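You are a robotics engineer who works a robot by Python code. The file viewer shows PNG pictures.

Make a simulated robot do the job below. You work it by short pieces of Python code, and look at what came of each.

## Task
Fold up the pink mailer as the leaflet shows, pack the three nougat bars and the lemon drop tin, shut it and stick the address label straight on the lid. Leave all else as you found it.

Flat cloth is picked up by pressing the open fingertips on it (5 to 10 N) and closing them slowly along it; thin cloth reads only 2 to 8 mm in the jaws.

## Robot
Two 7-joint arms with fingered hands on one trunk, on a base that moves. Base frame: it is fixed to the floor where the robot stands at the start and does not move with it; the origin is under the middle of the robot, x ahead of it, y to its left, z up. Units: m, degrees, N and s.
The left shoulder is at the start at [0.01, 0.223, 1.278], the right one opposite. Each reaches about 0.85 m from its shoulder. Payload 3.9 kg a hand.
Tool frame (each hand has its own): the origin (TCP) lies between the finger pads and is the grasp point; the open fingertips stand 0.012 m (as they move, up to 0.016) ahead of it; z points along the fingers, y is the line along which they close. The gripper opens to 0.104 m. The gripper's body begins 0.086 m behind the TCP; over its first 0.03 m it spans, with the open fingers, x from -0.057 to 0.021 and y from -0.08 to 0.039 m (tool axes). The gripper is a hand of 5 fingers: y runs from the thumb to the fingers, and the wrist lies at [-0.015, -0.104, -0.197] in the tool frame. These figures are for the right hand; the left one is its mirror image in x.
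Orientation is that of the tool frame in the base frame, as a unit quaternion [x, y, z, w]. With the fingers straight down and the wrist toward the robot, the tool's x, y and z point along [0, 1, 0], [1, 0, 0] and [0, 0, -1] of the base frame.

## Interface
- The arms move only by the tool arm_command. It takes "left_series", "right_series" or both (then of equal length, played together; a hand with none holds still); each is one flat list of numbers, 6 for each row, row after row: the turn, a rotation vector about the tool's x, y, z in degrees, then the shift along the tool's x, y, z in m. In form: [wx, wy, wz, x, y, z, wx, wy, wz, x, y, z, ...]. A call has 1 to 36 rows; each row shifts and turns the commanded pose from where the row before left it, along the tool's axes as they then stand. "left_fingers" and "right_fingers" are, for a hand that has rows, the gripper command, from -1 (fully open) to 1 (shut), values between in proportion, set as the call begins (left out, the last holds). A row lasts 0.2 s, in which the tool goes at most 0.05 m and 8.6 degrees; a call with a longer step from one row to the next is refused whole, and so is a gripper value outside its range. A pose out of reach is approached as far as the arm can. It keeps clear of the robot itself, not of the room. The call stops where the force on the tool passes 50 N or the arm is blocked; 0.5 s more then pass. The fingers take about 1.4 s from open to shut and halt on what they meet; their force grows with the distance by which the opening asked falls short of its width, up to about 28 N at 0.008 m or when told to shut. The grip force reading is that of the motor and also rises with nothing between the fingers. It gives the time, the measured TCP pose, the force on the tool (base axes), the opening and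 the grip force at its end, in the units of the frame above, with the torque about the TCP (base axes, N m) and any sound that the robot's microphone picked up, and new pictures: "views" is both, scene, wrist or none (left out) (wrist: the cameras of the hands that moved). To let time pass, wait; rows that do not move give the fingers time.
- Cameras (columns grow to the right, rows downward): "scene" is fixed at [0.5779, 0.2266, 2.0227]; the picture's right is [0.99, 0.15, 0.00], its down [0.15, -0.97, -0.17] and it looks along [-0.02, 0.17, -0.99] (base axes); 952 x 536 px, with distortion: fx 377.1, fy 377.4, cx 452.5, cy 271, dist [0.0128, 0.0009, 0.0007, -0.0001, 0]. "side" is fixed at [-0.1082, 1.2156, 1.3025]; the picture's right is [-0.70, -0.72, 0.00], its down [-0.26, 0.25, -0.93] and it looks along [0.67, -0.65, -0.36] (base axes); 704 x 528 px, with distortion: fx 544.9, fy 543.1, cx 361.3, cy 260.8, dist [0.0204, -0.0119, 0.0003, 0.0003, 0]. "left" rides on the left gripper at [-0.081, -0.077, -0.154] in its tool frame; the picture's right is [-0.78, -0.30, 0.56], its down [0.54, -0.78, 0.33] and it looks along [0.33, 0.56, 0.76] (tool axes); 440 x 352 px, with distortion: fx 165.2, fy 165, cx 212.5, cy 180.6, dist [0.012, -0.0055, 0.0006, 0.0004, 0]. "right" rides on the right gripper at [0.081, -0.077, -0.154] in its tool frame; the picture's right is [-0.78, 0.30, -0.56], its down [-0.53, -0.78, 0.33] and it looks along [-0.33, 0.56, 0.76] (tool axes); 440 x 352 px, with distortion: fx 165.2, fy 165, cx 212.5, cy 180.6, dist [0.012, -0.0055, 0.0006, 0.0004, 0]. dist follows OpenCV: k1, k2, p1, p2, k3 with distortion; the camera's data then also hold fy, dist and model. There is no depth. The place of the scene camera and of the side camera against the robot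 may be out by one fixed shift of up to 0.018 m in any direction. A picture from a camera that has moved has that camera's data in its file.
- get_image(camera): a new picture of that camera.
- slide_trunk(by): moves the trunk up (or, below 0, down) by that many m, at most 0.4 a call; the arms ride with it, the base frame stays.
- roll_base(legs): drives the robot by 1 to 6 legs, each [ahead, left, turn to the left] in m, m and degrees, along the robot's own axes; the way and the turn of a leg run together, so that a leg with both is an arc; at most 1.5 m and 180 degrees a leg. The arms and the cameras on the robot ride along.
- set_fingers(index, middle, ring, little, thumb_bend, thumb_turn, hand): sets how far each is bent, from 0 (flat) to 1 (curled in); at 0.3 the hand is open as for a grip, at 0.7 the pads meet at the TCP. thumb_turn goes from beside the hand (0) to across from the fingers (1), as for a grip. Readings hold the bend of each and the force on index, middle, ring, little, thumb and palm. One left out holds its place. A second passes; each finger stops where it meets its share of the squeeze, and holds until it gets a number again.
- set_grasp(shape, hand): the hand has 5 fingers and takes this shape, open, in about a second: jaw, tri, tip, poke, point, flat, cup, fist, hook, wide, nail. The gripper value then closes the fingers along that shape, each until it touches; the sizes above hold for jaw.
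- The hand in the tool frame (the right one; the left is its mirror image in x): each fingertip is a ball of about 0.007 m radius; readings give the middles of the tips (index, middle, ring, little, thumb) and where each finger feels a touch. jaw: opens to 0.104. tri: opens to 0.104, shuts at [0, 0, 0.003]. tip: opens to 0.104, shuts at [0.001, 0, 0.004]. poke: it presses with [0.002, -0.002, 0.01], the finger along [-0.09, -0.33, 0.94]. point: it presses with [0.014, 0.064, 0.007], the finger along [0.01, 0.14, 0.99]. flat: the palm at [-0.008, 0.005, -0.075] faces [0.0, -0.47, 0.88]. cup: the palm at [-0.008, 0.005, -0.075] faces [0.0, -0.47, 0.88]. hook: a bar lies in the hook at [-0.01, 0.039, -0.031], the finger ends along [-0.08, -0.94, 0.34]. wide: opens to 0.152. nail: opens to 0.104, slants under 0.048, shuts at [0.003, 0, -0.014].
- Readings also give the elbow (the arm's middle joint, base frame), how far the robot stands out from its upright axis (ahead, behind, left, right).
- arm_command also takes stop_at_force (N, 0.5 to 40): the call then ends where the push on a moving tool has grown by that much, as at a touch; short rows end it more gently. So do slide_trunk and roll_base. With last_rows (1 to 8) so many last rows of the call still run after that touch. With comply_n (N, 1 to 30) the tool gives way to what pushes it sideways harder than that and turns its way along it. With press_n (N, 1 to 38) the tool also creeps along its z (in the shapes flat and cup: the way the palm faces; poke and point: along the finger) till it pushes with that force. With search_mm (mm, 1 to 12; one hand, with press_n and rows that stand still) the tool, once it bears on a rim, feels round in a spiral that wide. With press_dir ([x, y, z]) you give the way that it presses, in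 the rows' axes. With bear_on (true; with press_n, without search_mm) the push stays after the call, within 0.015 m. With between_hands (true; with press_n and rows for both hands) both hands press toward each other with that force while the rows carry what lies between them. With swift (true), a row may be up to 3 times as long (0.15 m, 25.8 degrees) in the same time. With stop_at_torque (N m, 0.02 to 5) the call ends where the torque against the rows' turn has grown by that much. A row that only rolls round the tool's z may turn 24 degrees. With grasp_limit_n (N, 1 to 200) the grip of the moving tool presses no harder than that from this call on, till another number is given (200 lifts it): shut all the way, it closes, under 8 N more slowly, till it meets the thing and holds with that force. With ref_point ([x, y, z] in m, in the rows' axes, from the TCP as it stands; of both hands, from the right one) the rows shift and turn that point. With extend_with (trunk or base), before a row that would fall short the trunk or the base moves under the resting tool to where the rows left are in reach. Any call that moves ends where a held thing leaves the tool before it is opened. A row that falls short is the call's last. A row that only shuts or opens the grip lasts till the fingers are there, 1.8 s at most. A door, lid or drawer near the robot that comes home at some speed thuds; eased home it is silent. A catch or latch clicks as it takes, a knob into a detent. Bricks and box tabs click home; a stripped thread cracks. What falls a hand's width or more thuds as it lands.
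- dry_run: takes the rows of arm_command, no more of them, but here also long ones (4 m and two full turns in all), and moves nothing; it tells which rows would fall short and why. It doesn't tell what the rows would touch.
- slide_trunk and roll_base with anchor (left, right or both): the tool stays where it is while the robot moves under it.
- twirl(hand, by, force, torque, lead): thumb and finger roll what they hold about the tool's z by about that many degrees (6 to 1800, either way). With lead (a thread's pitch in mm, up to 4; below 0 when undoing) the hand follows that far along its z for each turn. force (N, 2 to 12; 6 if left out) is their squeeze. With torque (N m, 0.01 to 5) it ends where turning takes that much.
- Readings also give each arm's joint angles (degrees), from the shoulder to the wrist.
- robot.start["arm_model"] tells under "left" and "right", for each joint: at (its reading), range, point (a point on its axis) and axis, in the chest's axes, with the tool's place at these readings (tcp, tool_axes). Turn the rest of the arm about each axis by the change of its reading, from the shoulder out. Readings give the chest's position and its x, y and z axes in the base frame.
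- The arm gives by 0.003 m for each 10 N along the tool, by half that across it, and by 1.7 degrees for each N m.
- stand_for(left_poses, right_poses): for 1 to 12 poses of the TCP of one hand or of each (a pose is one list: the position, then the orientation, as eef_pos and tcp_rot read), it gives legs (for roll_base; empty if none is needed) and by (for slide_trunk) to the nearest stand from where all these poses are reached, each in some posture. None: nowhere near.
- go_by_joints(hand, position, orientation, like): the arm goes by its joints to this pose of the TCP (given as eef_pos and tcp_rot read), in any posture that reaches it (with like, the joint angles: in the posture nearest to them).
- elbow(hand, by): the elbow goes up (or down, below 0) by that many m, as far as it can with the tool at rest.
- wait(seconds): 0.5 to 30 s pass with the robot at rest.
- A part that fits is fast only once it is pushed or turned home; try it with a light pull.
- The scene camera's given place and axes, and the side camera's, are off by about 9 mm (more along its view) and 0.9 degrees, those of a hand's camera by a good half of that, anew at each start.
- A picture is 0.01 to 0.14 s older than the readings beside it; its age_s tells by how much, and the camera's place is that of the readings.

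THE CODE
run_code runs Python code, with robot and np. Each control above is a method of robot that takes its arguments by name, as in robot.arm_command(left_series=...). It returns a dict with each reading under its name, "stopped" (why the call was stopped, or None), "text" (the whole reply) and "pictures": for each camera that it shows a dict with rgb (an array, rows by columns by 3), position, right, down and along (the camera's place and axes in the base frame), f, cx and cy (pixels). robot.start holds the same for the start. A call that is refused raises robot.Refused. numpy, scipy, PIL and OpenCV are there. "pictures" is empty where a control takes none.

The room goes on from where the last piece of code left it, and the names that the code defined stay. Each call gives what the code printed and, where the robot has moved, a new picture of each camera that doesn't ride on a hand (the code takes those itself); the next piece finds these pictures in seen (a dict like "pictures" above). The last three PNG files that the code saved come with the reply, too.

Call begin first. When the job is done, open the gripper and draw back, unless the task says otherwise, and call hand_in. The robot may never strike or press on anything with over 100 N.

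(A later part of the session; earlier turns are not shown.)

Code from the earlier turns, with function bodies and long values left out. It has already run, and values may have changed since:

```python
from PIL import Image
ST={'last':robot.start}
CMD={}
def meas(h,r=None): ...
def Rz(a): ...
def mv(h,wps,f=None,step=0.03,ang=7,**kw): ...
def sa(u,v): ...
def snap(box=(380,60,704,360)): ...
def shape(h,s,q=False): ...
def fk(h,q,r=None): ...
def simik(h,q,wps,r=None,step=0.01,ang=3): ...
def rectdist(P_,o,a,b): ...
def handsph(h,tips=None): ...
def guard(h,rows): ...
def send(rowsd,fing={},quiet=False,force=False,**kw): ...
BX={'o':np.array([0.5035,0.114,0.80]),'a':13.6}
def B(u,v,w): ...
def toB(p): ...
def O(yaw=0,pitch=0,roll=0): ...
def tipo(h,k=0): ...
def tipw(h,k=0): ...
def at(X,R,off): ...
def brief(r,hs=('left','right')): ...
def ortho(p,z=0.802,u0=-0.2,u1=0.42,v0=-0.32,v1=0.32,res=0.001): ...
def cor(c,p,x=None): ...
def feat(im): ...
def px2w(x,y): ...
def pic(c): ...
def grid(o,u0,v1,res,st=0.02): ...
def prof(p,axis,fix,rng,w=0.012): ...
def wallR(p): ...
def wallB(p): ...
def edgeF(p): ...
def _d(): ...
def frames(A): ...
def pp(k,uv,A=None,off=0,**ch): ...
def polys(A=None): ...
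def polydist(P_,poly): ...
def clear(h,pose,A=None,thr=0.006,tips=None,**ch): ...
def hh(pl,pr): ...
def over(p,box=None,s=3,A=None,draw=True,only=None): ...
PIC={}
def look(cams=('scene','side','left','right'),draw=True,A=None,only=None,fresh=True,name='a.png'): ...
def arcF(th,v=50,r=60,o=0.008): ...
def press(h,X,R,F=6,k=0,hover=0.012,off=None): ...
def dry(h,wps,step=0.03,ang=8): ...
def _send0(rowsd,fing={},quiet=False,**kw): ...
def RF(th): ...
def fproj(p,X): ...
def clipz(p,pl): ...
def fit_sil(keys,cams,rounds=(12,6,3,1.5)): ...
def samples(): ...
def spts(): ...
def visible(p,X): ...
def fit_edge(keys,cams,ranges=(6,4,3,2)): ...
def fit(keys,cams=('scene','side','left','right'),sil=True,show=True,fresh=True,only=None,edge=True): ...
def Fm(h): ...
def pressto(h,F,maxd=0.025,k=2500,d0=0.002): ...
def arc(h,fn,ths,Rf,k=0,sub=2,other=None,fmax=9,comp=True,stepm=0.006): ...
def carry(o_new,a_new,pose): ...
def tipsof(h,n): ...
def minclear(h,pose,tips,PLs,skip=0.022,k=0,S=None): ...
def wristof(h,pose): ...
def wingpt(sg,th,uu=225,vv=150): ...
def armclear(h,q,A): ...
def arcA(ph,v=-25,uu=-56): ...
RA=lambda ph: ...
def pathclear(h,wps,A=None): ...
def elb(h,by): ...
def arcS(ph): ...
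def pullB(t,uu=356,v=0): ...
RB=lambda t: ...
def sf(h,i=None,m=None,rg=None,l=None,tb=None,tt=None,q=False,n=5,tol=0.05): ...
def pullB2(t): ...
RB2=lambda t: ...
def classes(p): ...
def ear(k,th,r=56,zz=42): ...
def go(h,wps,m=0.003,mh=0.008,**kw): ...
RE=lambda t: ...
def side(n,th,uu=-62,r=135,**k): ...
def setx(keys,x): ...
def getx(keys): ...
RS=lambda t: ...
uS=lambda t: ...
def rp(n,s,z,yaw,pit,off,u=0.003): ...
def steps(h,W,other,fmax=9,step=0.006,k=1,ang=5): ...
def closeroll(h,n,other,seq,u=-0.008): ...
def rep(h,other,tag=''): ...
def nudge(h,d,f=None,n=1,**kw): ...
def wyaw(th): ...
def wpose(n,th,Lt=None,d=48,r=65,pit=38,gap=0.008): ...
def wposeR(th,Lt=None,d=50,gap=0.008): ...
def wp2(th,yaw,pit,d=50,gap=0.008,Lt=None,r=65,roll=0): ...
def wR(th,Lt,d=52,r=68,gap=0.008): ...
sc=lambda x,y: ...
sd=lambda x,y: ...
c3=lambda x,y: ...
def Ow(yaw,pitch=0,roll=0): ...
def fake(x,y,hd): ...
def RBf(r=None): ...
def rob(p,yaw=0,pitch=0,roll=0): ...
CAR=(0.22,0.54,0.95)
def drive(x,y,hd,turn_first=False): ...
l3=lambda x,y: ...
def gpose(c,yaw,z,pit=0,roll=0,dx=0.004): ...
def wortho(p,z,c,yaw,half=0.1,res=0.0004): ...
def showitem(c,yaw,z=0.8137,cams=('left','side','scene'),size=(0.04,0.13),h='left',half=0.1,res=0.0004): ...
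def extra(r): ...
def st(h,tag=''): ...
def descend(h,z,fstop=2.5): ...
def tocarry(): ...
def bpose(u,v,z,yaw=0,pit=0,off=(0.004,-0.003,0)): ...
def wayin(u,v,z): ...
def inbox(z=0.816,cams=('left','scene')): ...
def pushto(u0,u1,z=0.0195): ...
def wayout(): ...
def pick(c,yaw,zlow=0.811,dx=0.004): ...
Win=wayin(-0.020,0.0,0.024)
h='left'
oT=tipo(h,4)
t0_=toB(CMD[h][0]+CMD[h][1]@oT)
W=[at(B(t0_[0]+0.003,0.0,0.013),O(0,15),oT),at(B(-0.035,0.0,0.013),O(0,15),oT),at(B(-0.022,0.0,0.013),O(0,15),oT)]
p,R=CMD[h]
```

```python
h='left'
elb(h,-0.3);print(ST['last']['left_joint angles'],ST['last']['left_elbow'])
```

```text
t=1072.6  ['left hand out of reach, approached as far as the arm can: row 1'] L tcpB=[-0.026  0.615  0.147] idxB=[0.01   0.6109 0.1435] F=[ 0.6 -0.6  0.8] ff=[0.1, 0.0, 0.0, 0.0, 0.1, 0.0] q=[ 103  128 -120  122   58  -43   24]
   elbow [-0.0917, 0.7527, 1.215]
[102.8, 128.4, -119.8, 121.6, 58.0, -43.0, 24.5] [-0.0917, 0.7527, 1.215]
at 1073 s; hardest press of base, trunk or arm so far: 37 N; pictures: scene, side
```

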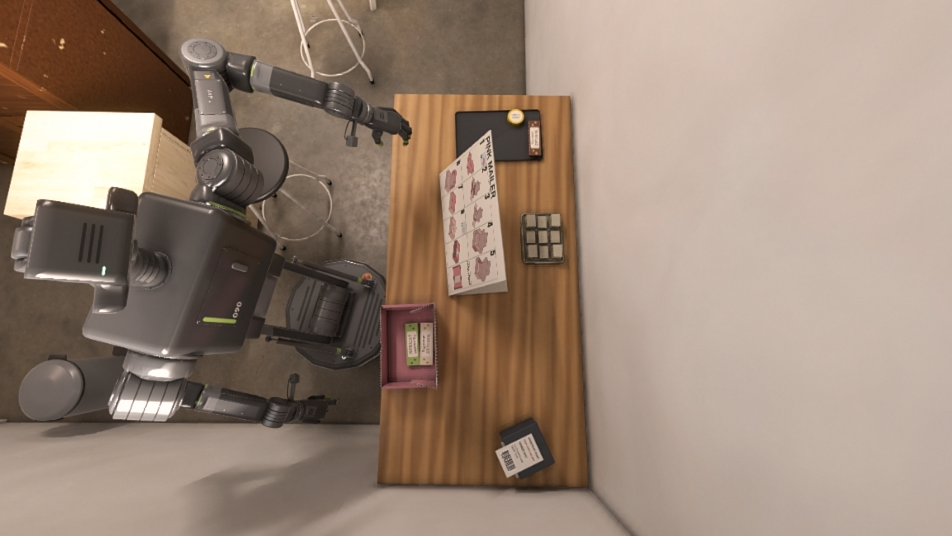

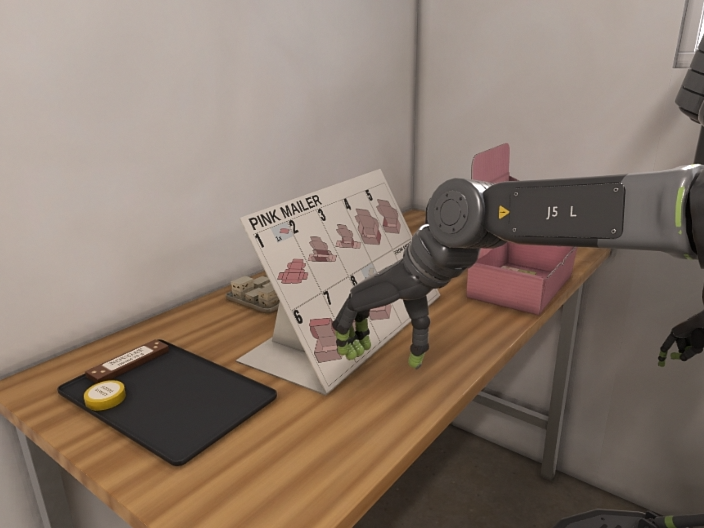

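```python
h='left'
P_=(np.array([0.375,0.60,0.945]),Ow(8))
print(dry(h,[P_]))
r=mv(h,[P_,(None,None,2)],step=0.03,quiet=True);print(r['left_joint angles'],r['left_elbow'])
elb(h,-0.15);print(ST['last']['left_joint angles'])
```

```text
every row is in reach {'armwall': 0.808, 'armleaf': 0.309, 'armtable': 0.3, 'handwall': 0.488, 'handleaf': 0.125} q=[ 121.  103. -147.  136.   31.  -57.   66.]
[94.9, 97.3, -124.7, 136.2, 29.2, -54.3, 74.2] [0.0701, 0.7985, 1.254]
t=1076.0  ['left hand out of reach, approached as far as the arm can: row 1'] L tcpB=[0.009 0.433 0.146] idxB=[0.0443 0.4242 0.1425] F=[ 1.1 -0.2 -0.4] ff=[0.0, 0.0, 0.1, 0.1, 0.0, 0.0] q=[ 119  101 -146  136   31  -57   68]
   elbow [0.054, 0.7966, 1.2257]
[119.1, 101.3, -145.8, 136.1, 31.0, -57.3, 67.9]
at 1076 s; hardest press of base, trunk or arm so far: 37 N; pictures: scene, side
```

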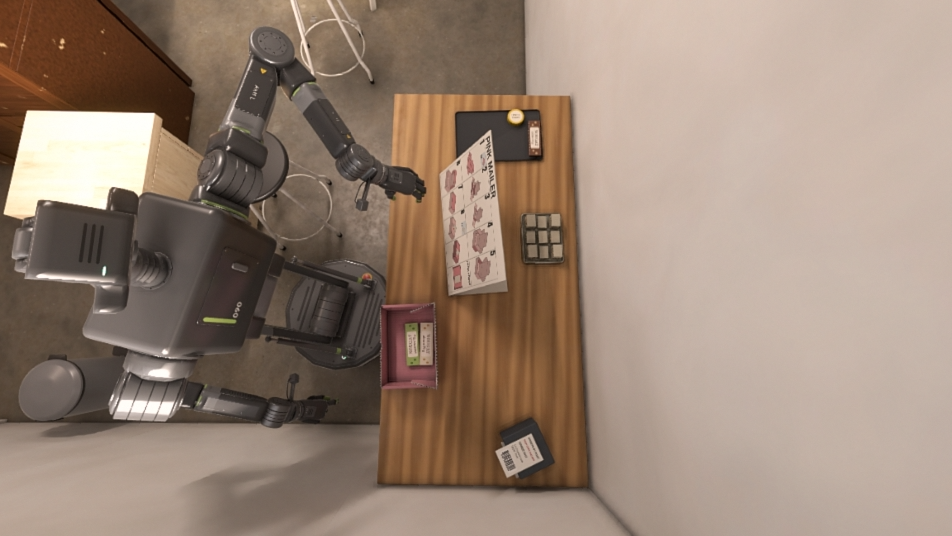

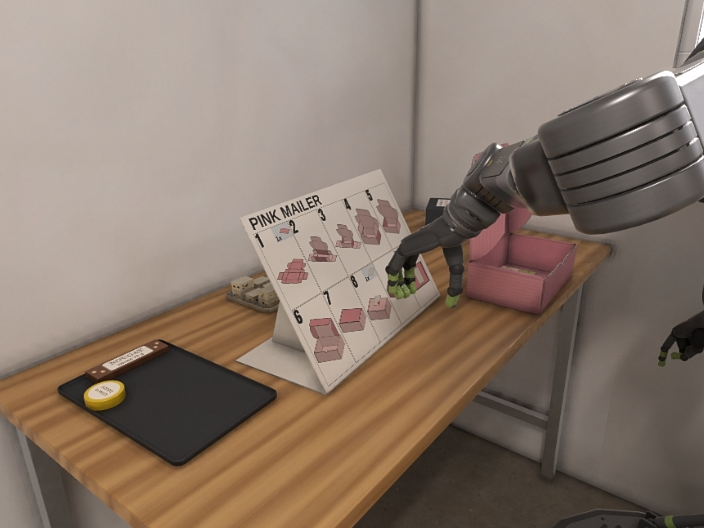

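```python
h='left'
elb(h,0.06)
P_=(np.array([0.385,0.44,0.93]),Ow(8))
print(dry(h,[P_]))
r=mv(h,[P_,(None,None,2)],step=0.025,quiet=True);print(r['left_joint angles'],r['left_elbow'])
elb(h,-0.15);print(ST['last']['left_joint angles'])
```

```text
t=1078.8   L tcpB=[0.009 0.433 0.146] idxB=[0.0445 0.4241 0.1422] F=[-0.5  0.8 -0.7] ff=[0.1, 0.1, 0.1, 0.1, 0.0, 0.1] q=[ 55  96 -88 136  27 -52  80]
   elbow [0.0885, 0.7963, 1.2785]
every row is in reach {'armwall': 0.648, 'armleaf': 0.312, 'armtable': 0.285, 'handwall': 0.49, 'handleaf': 0.127} q=[ 55.  62. -88. 139.  20. -86.  95.]
[55.0, 61.9, -87.2, 139.2, 21.1, -86.4, 94.4] [0.2338, 0.738, 1.1707]
t=1083.4   L tcpB=[-0.014  0.273  0.131] idxB=[0.0215 0.2646 0.1272] F=[-0.6  1.4  0.7] ff=[0.0, 0.0, 0.0, 0.1, 0.1, 0.0] q=[  7  43 -31 139  10 -96  60]
   elbow [0.1305, 0.6788, 1.0263]
[6.8, 43.1, -31.0, 139.0, 10.0, -96.2, 59.7]
at 1083 s; hardest press of base, trunk or arm so far: 37 N; pictures: scene, side
```

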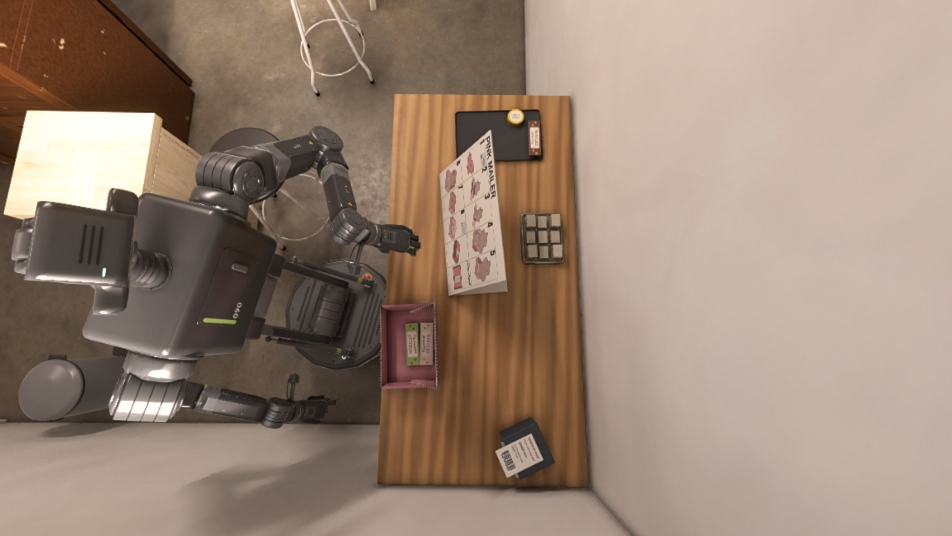

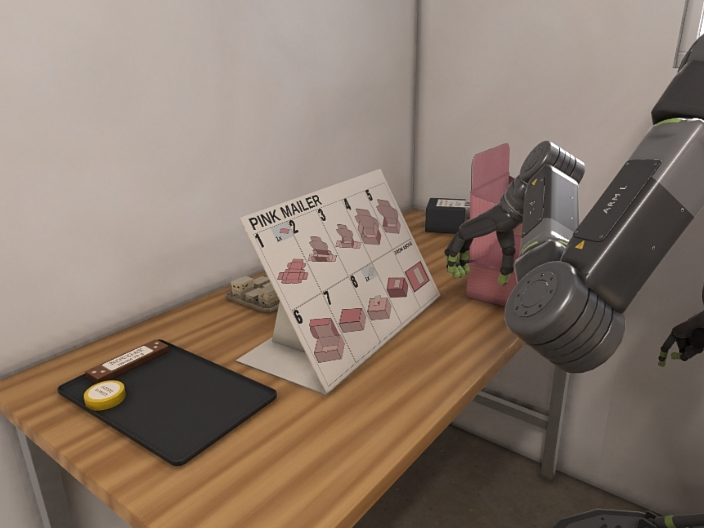

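```python
h='left'
r=mv(h,[(np.array([0.375,0.58,0.93]),Ow(8)),rob(CAR,20,0)],step=0.03,quiet=True);print(r['left_joint angles'],r['left_elbow'])
assert r['left_joint angles'][1]<70
r=drive(0.178,0.49,-15)
cb=(0.753,0.934)
W=[gpose((0.66,0.96),8,0.90),gpose(cb,8,0.87),gpose(cb,8,0.845),(None,None,3)]
print(dry(h,W[:3]))
r=mv(h,W,step=0.02,quiet=True);st(h);print(r['left_joint angles'])
showitem(cb,8,z=0.816)
```

```text
[-49.3, 40.5, 55.0, 121.9, 55.4, -64.7, 9.7] [-0.0848, 0.7073, 1.1011]
[0.175, 0.4822, -14.9] None ['hardest press of base, trunk or arm so far: 37 N', 'stops so far: 1']
every row is in reach {'armwall': 1.079, 'armleaf': 0.103, 'armtable': 0.197, 'handwall': 0.065, 'handleaf': 0.043} q=[  6.  53.  -2.  76.  43. -51.  17.]
 pos [0.7526, 0.9309, 0.8449] F [0.1 0.2 0. ] ff [0.0, 0.0, 0.0, 0.0, 0.0, 0.0] gap 0.0586 tipz [np.float64(0.8418), np.float64(0.8411), np.float64(0.8442), np.float64(0.8418)] 
[5.6, 52.4, -0.3, 77.5, 42.1, -51.7, 16.7]
at 1093 s; hardest press of base, trunk or arm so far: 37 N; pictures: scene, side, a.png
```

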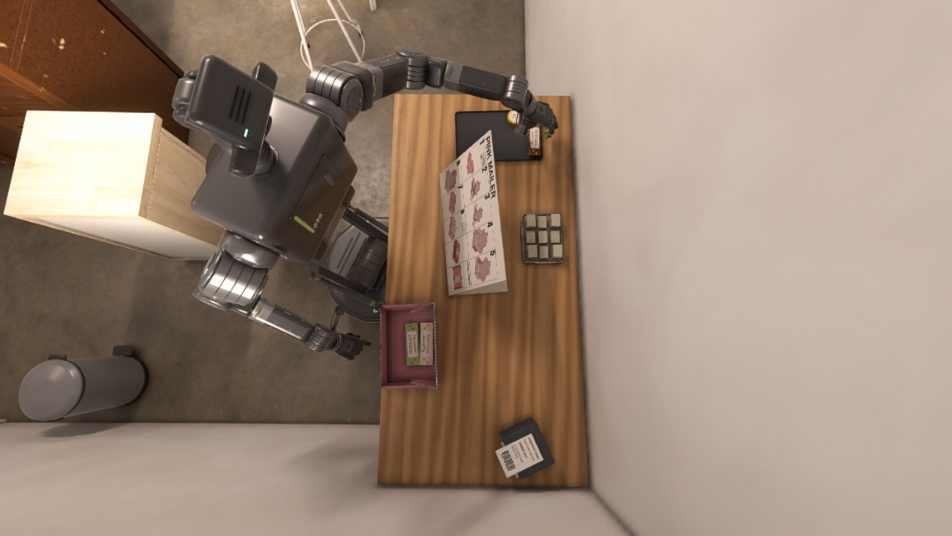

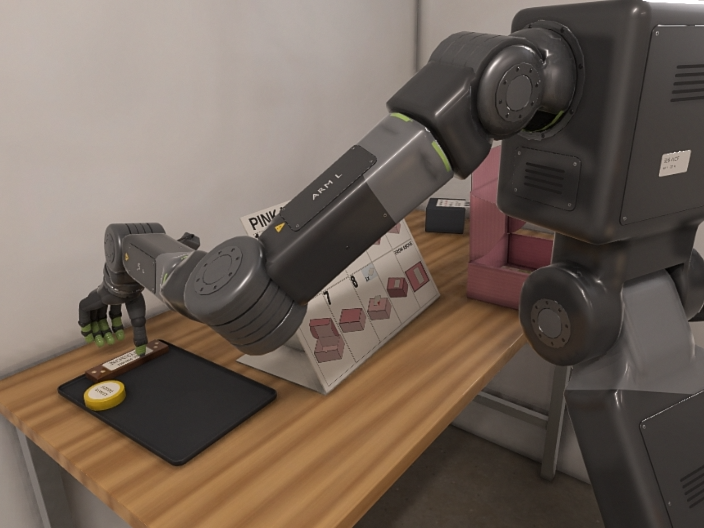

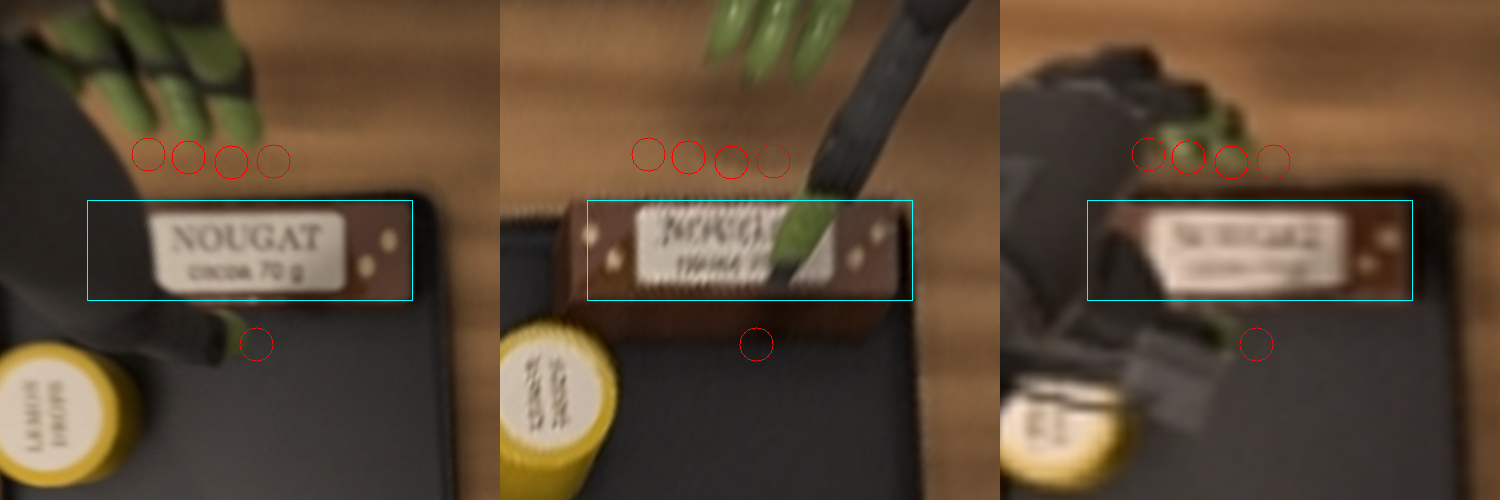

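```python
h='left'
e8=Rz(8)@[1,0,0]
c1=np.array(cb)-0.007*e8[:2]
r=mv(h,[gpose(c1,8,0.826),(None,None,2)],step=0.008,quiet=True);st(h)
descend(h,0.811,2.0)
showitem(cb,8,z=0.816)
```

```text
pos [0.7458, 0.929, 0.8271] F [-0.3 -0.2  0. ] ff [0.1, 0.1, 0.0, 0.0, 0.0, 0.1] gap 0.0586 tipz [np.float64(0.824), np.float64(0.8233), np.float64(0.8264), np.float64(0.824)] 
t=1095.9 STOP stopped in row 5 (left hand): the force on the tool changed by as much as was asked; the commanded pose now li  L tcpB=[0.436 0.681 0.019] idxB=[0.4721 0.673  0.0164] F=[-0.3 -0.1  1.5] ff=[0.8, 0.3, 0.0, 0.0, 0.0, 0.1] q=[  4  51  -1  76  41 -48  16]
down pos [0.7453, 0.9303, 0.8195] F [-0.3 -0.1  1.5] ff [0.8, 0.3, 0.0, 0.0, 0.0, 0.1] gap 0.0589 tipz [np.float64(0.8164), np.float64(0.8158), np.float64(0.8189), np.float64(0.8164)] ["stopped in row 5 (left hand): the force on the tool changed by as much as was asked; the commanded pose now lies on the row's line, as far along as the tool got"]
at 1096 s; hardest press of base, trunk or arm so far: 37 N; pictures: scene, side, a.png
```

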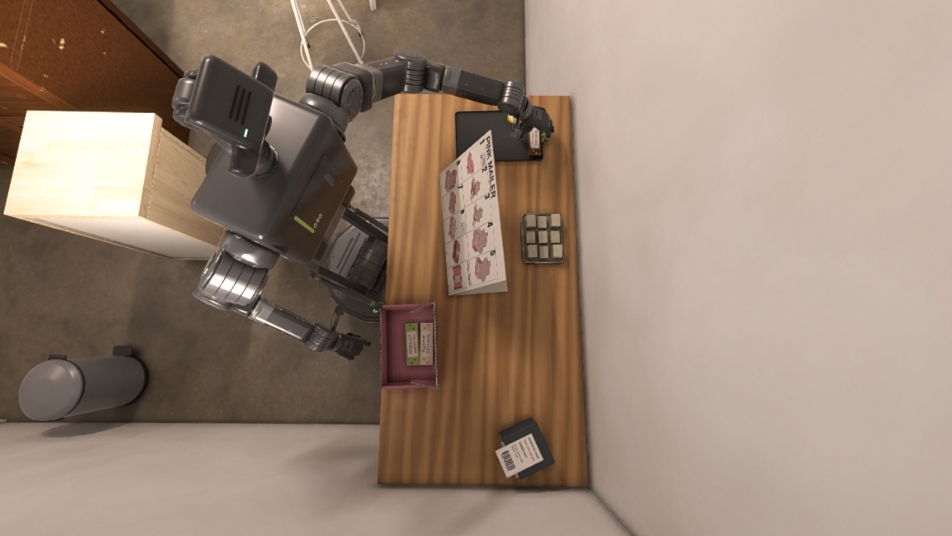

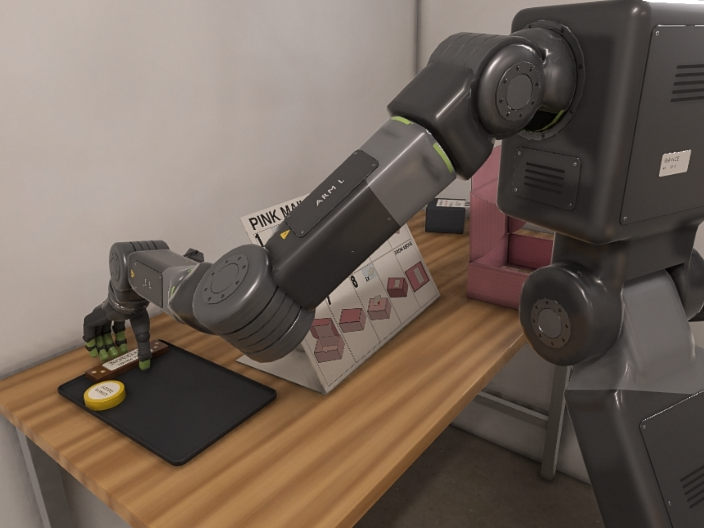

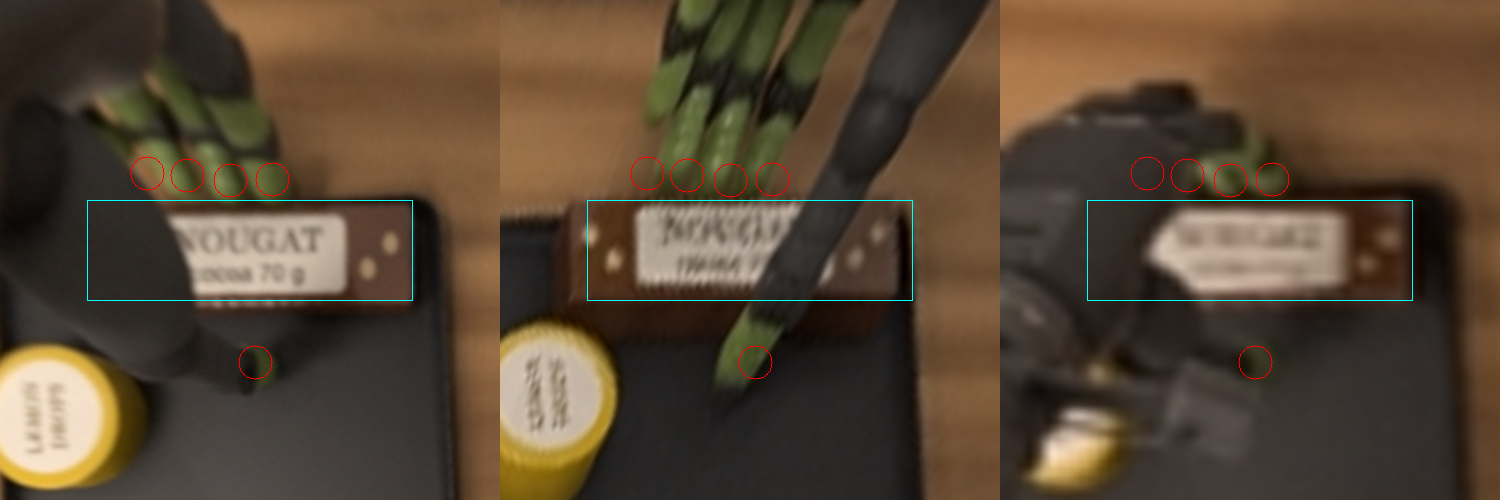

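```python
h='left';p,R=CMD[h]
r=mv(h,[(p+[0,0,0.0008],R,1),(p+[0,0,0.0008]-0.017*e8,R),(None,None,3)],step=0.003,quiet=True);st(h)
showitem(np.array(cb)-0.013*e8[:2],8,z=0.8165)
```

```text
pos [0.7301, 0.9284, 0.8206] F [1.1 0.2 1.2] ff [1.0, 1.7, 0.1, 0.0, 0.0, 0.0] gap 0.0586 tipz [np.float64(0.8175), np.float64(0.8168), np.float64(0.8199), np.float64(0.8175)]
at 1098 s; hardest press of base, trunk or arm so far: 37 N; pictures: scene, side, a.png
```

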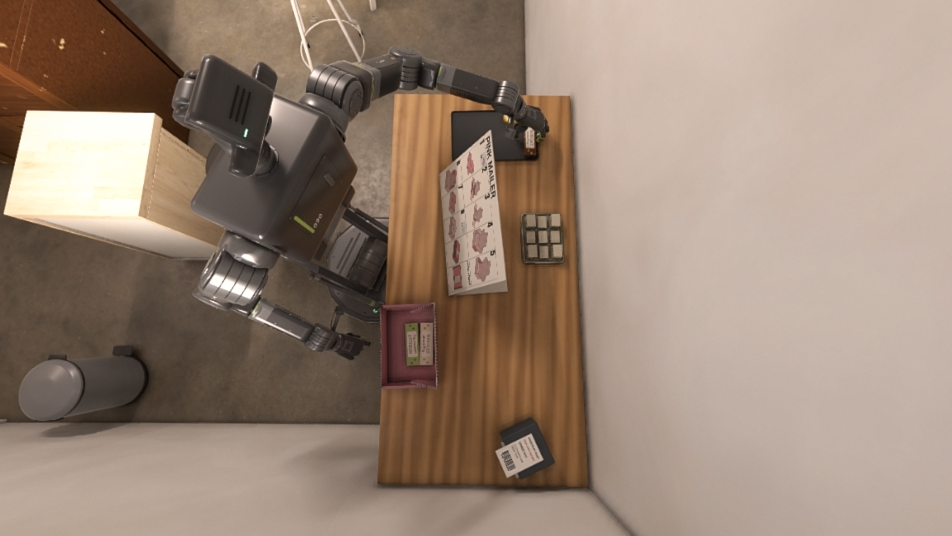

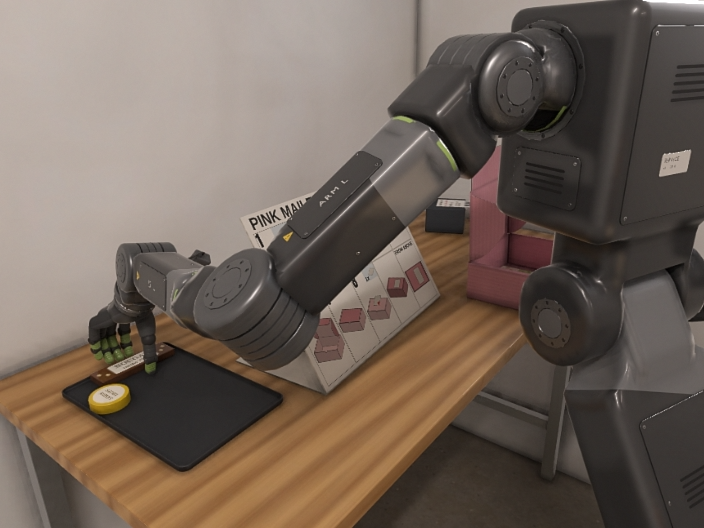

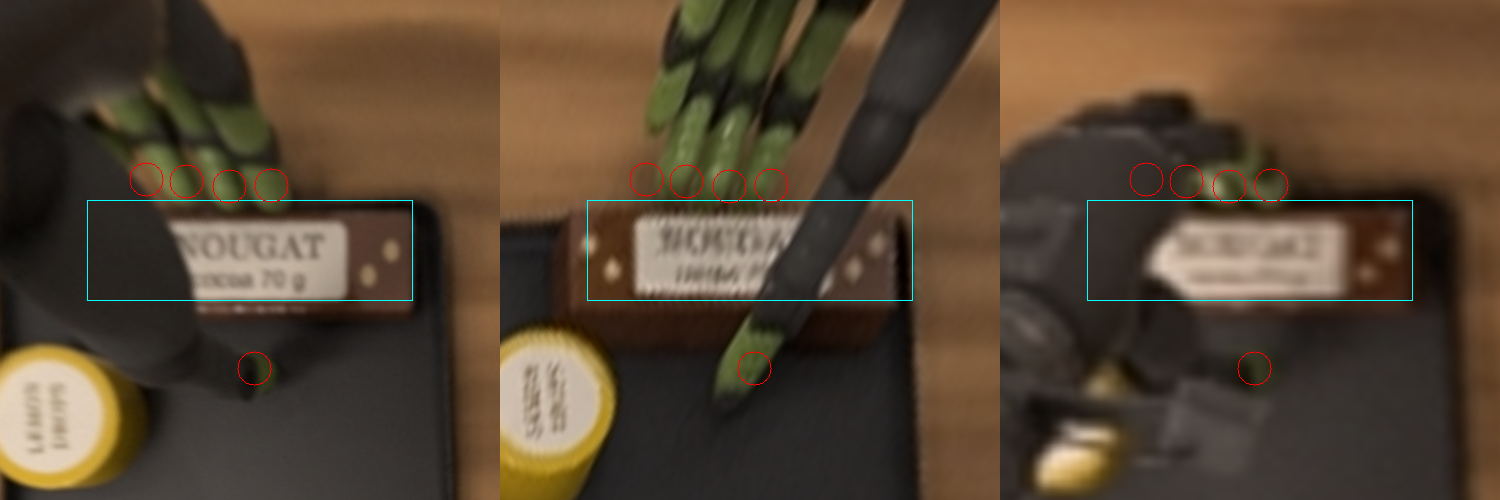

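```python
h='left'
for i in range(4):
    p,R=CMD[h]
    r=mv(h,[(p+[0,0,0.001],R,1),(None,None,4)],quiet=True);st(h)
    if max(r['left_finger forces'])<0.25: break
print(r['left_touch'])
```

```text
pos [0.7294, 0.9286, 0.8212] F [1.2 0.  0.4] ff [0.0, 0.8, 0.0, 0.0, 0.1, 0.0] gap 0.0583 tipz [np.float64(0.8181), np.float64(0.8174), np.float64(0.8205), np.float64(0.8181)] 
 pos [0.73, 0.9281, 0.8226] F [-0.1  0.1 -0.1] ff [0.0, 0.0, 0.0, 0.0, 0.0, 0.0] gap 0.059 tipz [np.float64(0.8195), np.float64(0.8184), np.float64(0.8219), np.float64(0.8195)] 
Traceback (most recent call last):
  File "code151", line 6, in <module>
    print(r['left_touch'])
          ~^^^^^^^^^^^^^^
KeyError: 'left_touch'
at 1100 s; hardest press of base, trunk or arm so far: 37 N; pictures: scene, side
```

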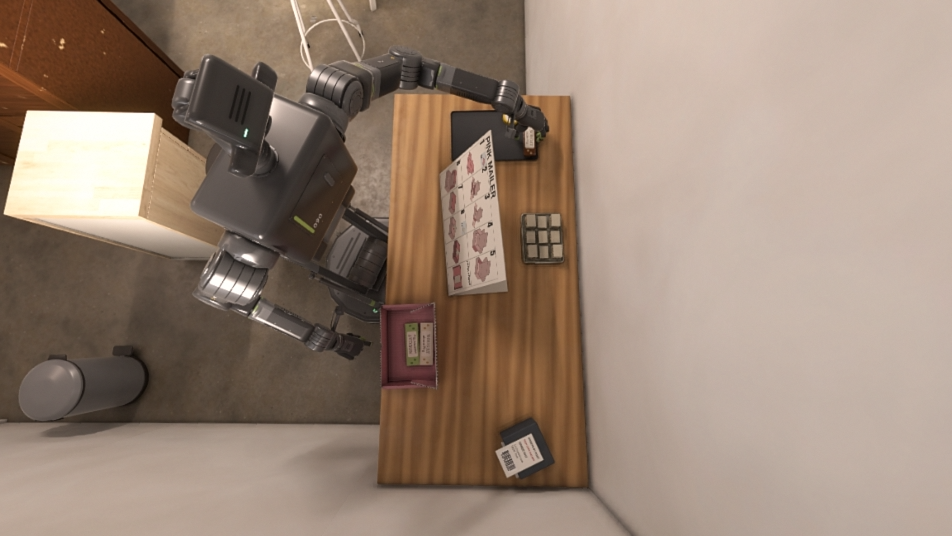

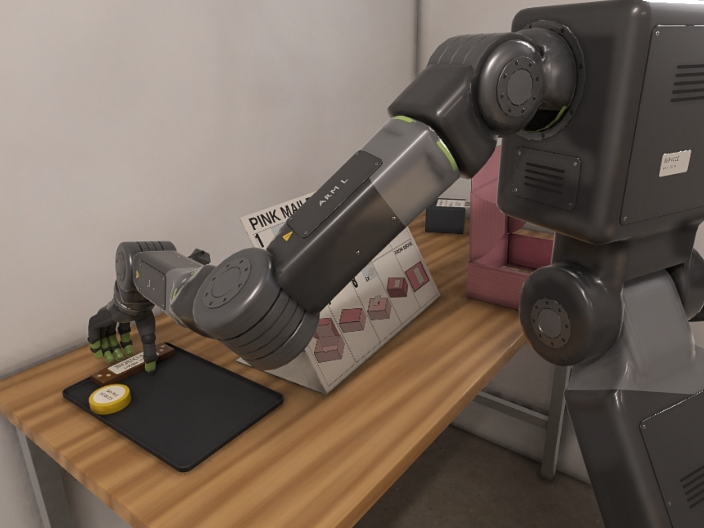

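```python
h='left';p,R=CMD[h]
r=mv(h,[(p+[0,0,0.0004],R,1),(p+[0,0,0.0004]-0.010*e8,R),(None,None,3)],step=0.0025,quiet=True);st(h);print(r.get('left_touch'))
showitem(np.array(cb)-0.023*e8[:2],8,z=0.818)
```

```text
pos [0.7207, 0.9265, 0.8222] F [ 0.2 -0.4  0.4] ff [0.1, 0.3, 0.0, 0.1, 0.0, 0.0] gap 0.0592 tipz [np.float64(0.8176), np.float64(0.818), np.float64(0.8215), np.float64(0.8191)] 
None
at 1102 s; hardest press of base, trunk or arm so far: 37 N; pictures: scene, side, a.png
```

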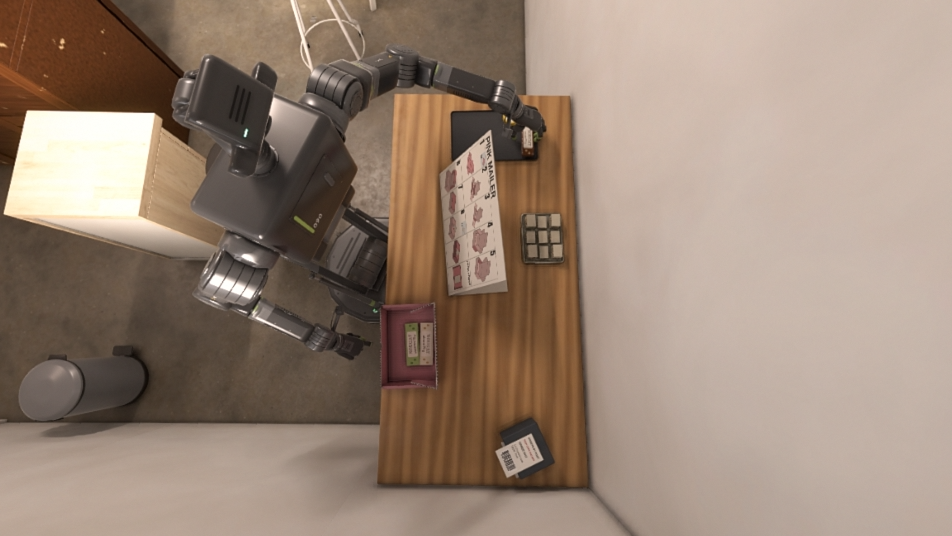

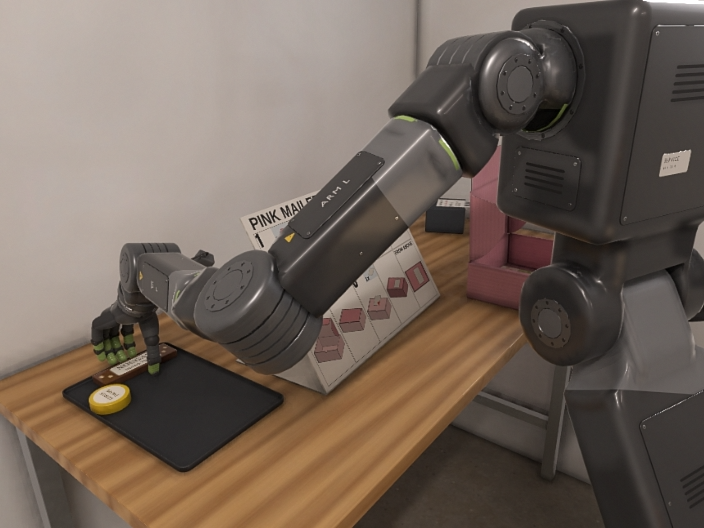

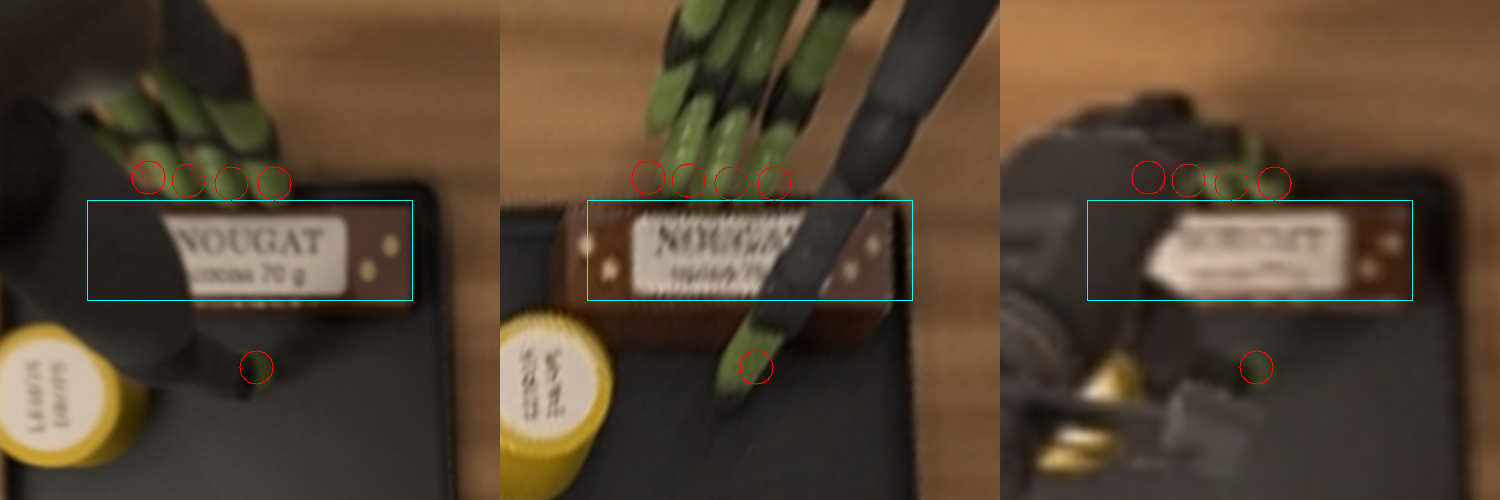

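```python
h='left';p,R=CMD[h]
r=mv(h,[(p-0.008*e8,R),(None,None,2)],step=0.0025,quiet=True);st(h)
p,R=CMD[h]
r=mv(h,[(p+0.001*e8,R,1),(None,None,2)],quiet=True)
descend(h,0.812,2.0)
showitem(np.array(cb)-0.032*e8[:2],8,z=0.818)
```

```text
pos [0.7116, 0.9257, 0.8226] F [0.2 0.4 0.2] ff [0.2, 0.1, 0.0, 0.0, 0.1, 0.0] gap 0.0592 tipz [np.float64(0.818), np.float64(0.8185), np.float64(0.822), np.float64(0.8195)] 
t=1105.6 STOP stopped in row 4 (left hand): the force on the tool changed by as much as was asked; the commanded pose now li  L tcpB=[0.404 0.683 0.016] idxB=[0.4399 0.674  0.0111] F=[ 0.4 -0.7  1.4] ff=[0.1, 0.4, 0.1, 0.0, 0.0, 0.0] q=[ -5  51   4  83  40 -48  20]
down pos [0.713, 0.9253, 0.8157] F [ 0.4 -0.7  1.4] ff [0.1, 0.4, 0.1, 0.0, 0.0, 0.0] gap 0.0594 tipz [np.float64(0.8111), np.float64(0.8124), np.float64(0.815), np.float64(0.8126)] ["stopped in row 4 (left hand): the force on the tool changed by as much as was asked; the commanded pose now lies on the row's line, as far along as the tool got"]
at 1106 s; hardest press of base, trunk or arm so far: 37 N; pictures: scene, side, a.png
```

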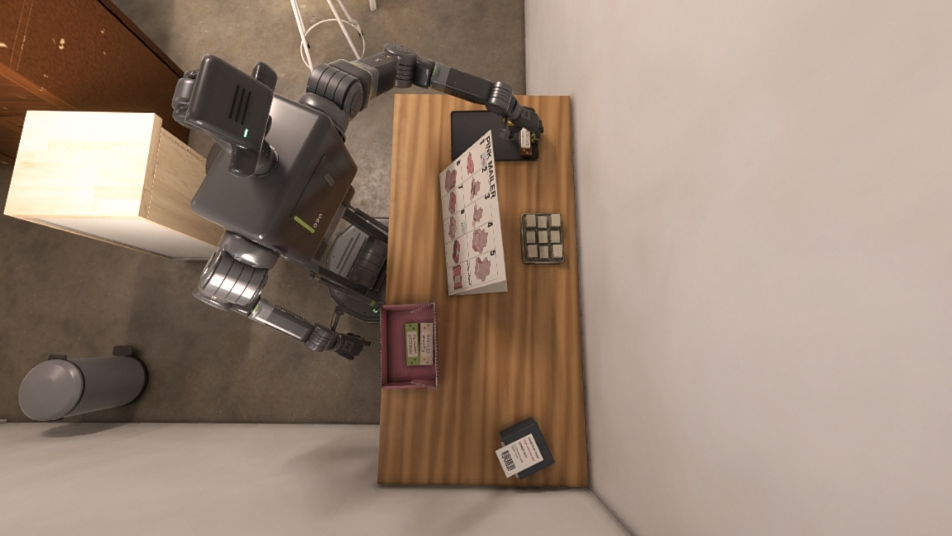

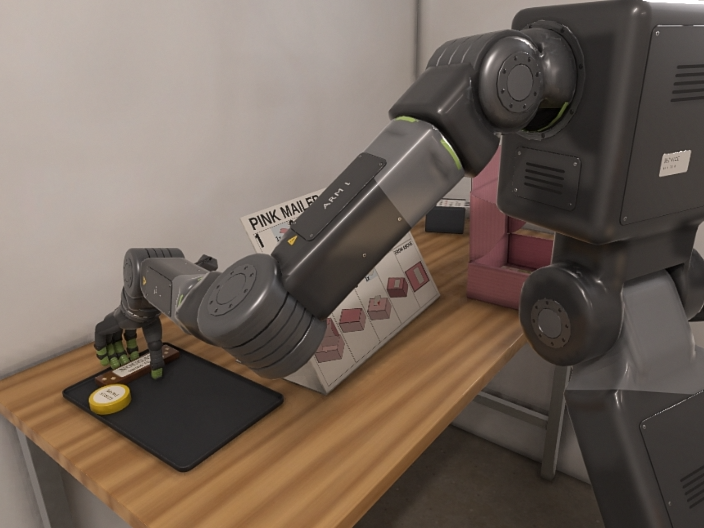

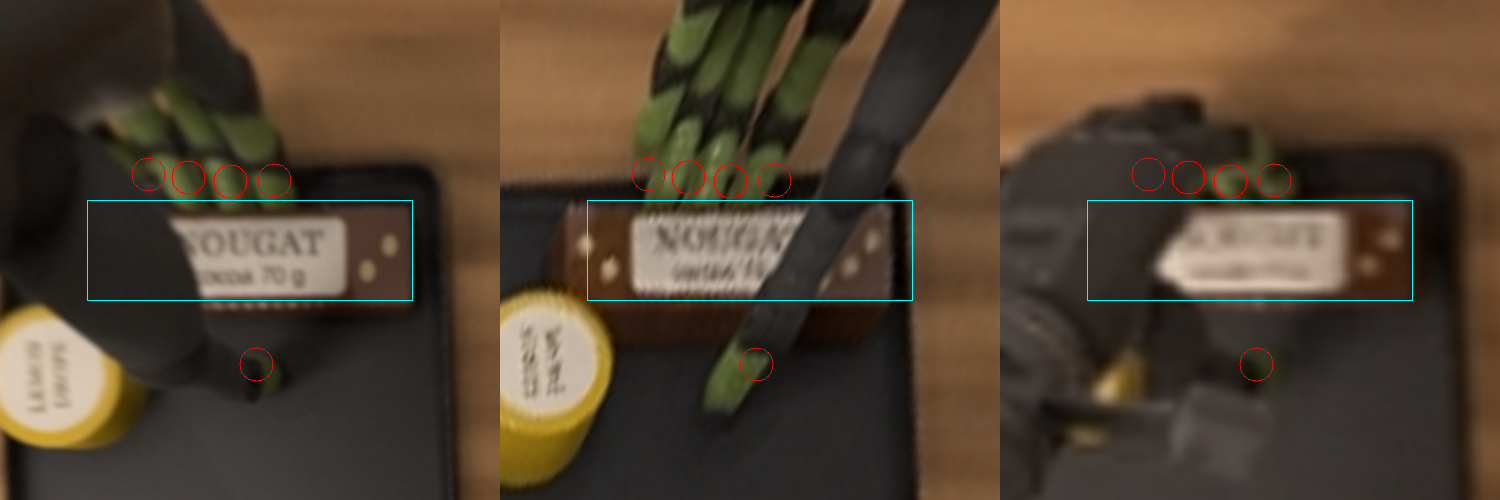

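```python
h='left';p,R=CMD[h]
r=mv(h,[(None,None,1),(p+0.005*e8+[0,0,0.0005],R,2),(None,None,3)],f=0.12,quiet=True);st(h)
r=mv(h,[(None,None,8)],f=1.0,grasp_limit_n=9,quiet=True);st(h,'grip')
p,R=CMD[h]
r=mv(h,[(p+[0,0,0.025],R),(None,None,4)],step=0.005,quiet=True);st(h,'lift')
print(r['left_fingertips'],r.get('left_touch'))
PIC['left']=pic('left');PIC['side']=pic('side')
Image.fromarray(np.hstack([over(PIC['left'],(120,100,340,276),3,draw=False),over(PIC['side'],(60,300,280,476),3,draw=False)])).save('a.png')
```

```text
t=1106.9 STOP stopped in row 3 (left hand): the held thing left the tool; the commanded pose is now the measured one  L tcpB=[0.404 0.683 0.016] idxB=[0.4343 0.6759 0.0118] F=[ 0.5 -0.5 -0.2] ff=[0.1, 0.1, 0.0, 0.1, 0.1, 0.0] q=[ -5  51   4  83  40 -48  20]
 pos [0.7128, 0.9257, 0.8158] F [ 0.5 -0.5 -0.2] ff [0.1, 0.1, 0.0, 0.1, 0.1, 0.0] gap 0.0466 tipz [np.float64(0.8118), np.float64(0.8123), np.float64(0.8145), np.float64(0.8122)] ['stopped in row 3 (left hand): the held thing left the tool; the commanded pose is now the measured one']
grip pos [0.7128, 0.9257, 0.8157] F [0.  0.  0.5] ff [4.7, 2.6, 1.4, 0.0, 9.6, 0.0] gap 0.035 tipz [np.float64(0.8116), np.float64(0.8112), np.float64(0.8159), np.float64(0.813)] 
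lift pos [0.7119, 0.9253, 0.8404] F [ 0.1 -0.2 -0.8] ff [4.6, 2.5, 1.5, 0.0, 8.5, 0.0] gap 0.0352 tipz [np.float64(0.8364), np.float64(0.836), np.float64(0.8407), np.float64(0.8372)] 
[[-0.0062, 0.0227, 0.0041], [0.0113, 0.0235, 0.0045], [0.0266, 0.0252, -0.0002], [0.0428, 0.0201, -0.0119], [0.0007, -0.0264, 0.0031]] [[-0.0063, 0.0185, 0.0036], [0.0107, 0.0194, 0.004], [0.0267, 0.0196, -0.0006], None, [-0.0001, -0.021, 0.0031]]
at 1111 s; hardest press of base, trunk or arm so far: 37 N; pictures: scene, side, a.png
```

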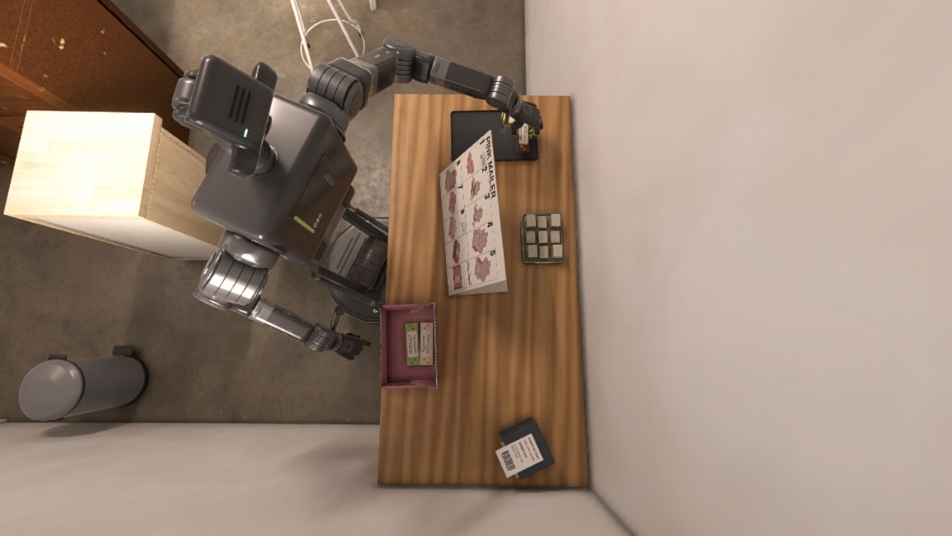

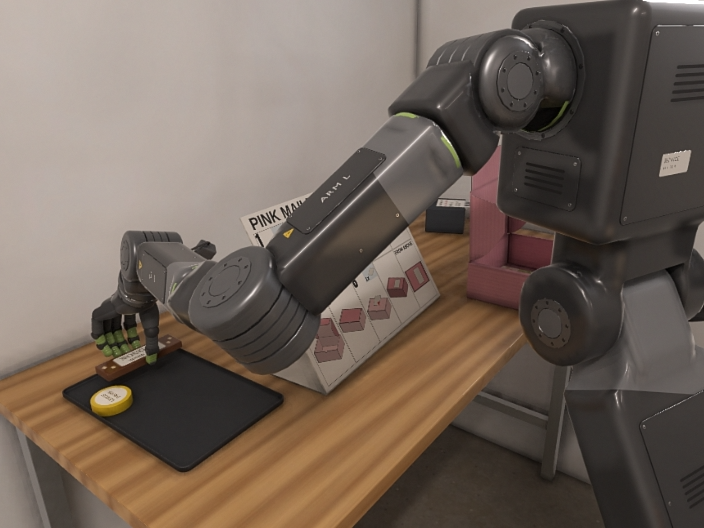

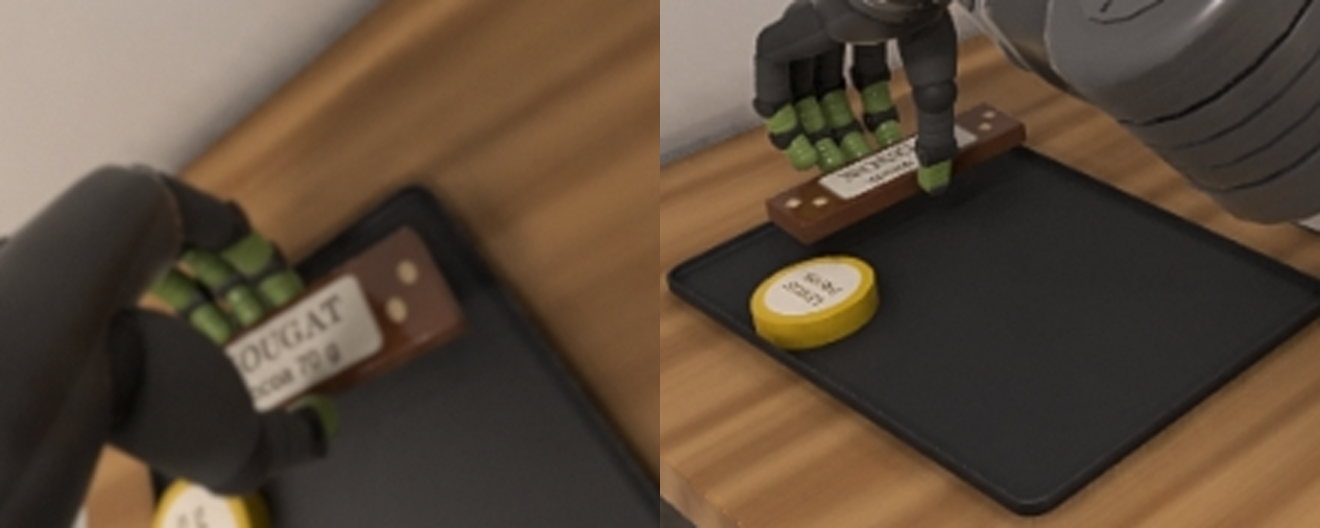

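```python
h='left'
tocarry()
r=drive(0.04,0.25,-5,turn_first=True)
fit('x y a',('scene',),sil=False,show=False)
Win=wayin(0.010,0.0,0.038)
print(pathclear(h,Win),clear(h,bpose(0.010,0,0.028),thr=0.012))
r=mv(h,Win[:3],step=0.03,quiet=True)
r=mv(h,Win[3:]+[(None,None,2)],step=0.015,quiet=True);st(h);print(toB(meas(h)[0]),r['left_joint angles'])
descend(h,0.822)
inbox(0.829)
```

```text
carry pos [0.5253, 0.9482, 0.9504] F [-0.6 -0.6 -0.3] ff [4.6, 2.5, 1.4, 0.1, 8.5, 0.0] gap 0.0352 tipz [np.float64(0.9463), np.float64(0.9459), np.float64(0.9507), np.float64(0.9473)] 
[-49.4, 38.8, 55.2, 124.2, 54.5, -65.3, 10.2]
[0.041, 0.2497, -4.8] None ['hardest press of base, trunk or arm so far: 37 N', 'stops so far: 1']
fit (408, 0.3) [0.4535 0.1765 0.8   ] 11.46 {'F': 89.2, 'B': 84.5, 'L': 3.0, 'T': 0.1, 'EFL': 90.0, 'EFR': 90.0, 'EBL': 90.0, 'EBR': 90.0, 'SL': 90.0, 'SR': 90.0, 'ML': 90.0, 'MR': 90.0, 'IL': 90.0, 'IR': 90.0, 'WL': 102.0, 'WR': 104.8}
((0.0065, 'B', 'mid', '98/99'), 0.291) {'B:ring': 10, 'B:mid': 6}
 pos [0.4656, 0.1754, 0.8375] F [ 0.2 -0.2 -1.2] ff [4.4, 2.0, 1.7, 0.0, 8.2, 0.0] gap 0.0361 tipz [np.float64(0.8334), np.float64(0.8332), np.float64(0.8379), np.float64(0.8344)] 
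[ 0.0117 -0.0035  0.0375] [31.8, 1.2, -62.6, 88.6, -7.6, -94.5, 76.0]
t=1127.2 STOP stopped in row 6 (left hand): the force on the tool changed by as much as was asked; the commanded pose now li  L tcpB=[ 0.012 -0.004  0.027] idxB=[ 0.0349 -0.0114  0.0233] F=[-0.4 -0.5 -0.1] ff=[4.5, 2.1, 1.5, 0.1, 8.3, 0.0] q=[ 32   2 -64  87  -7 -93  77]
down pos [0.4664, 0.1745, 0.8274] F [-0.4 -0.5 -0.1] ff [4.5, 2.1, 1.5, 0.1, 8.3, 0.0] gap 0.0365 tipz [np.float64(0.8233), np.float64(0.8242), np.float64(0.8278), np.float64(0.8243)] ["stopped in row 6 (left hand): the force on the tool changed by as much as was asked; the commanded pose now lies on the row's line, as far along as the tool got"]
at 1127 s; hardest press of base, trunk or arm so far: 37 N; pictures: scene, side, a.png
```

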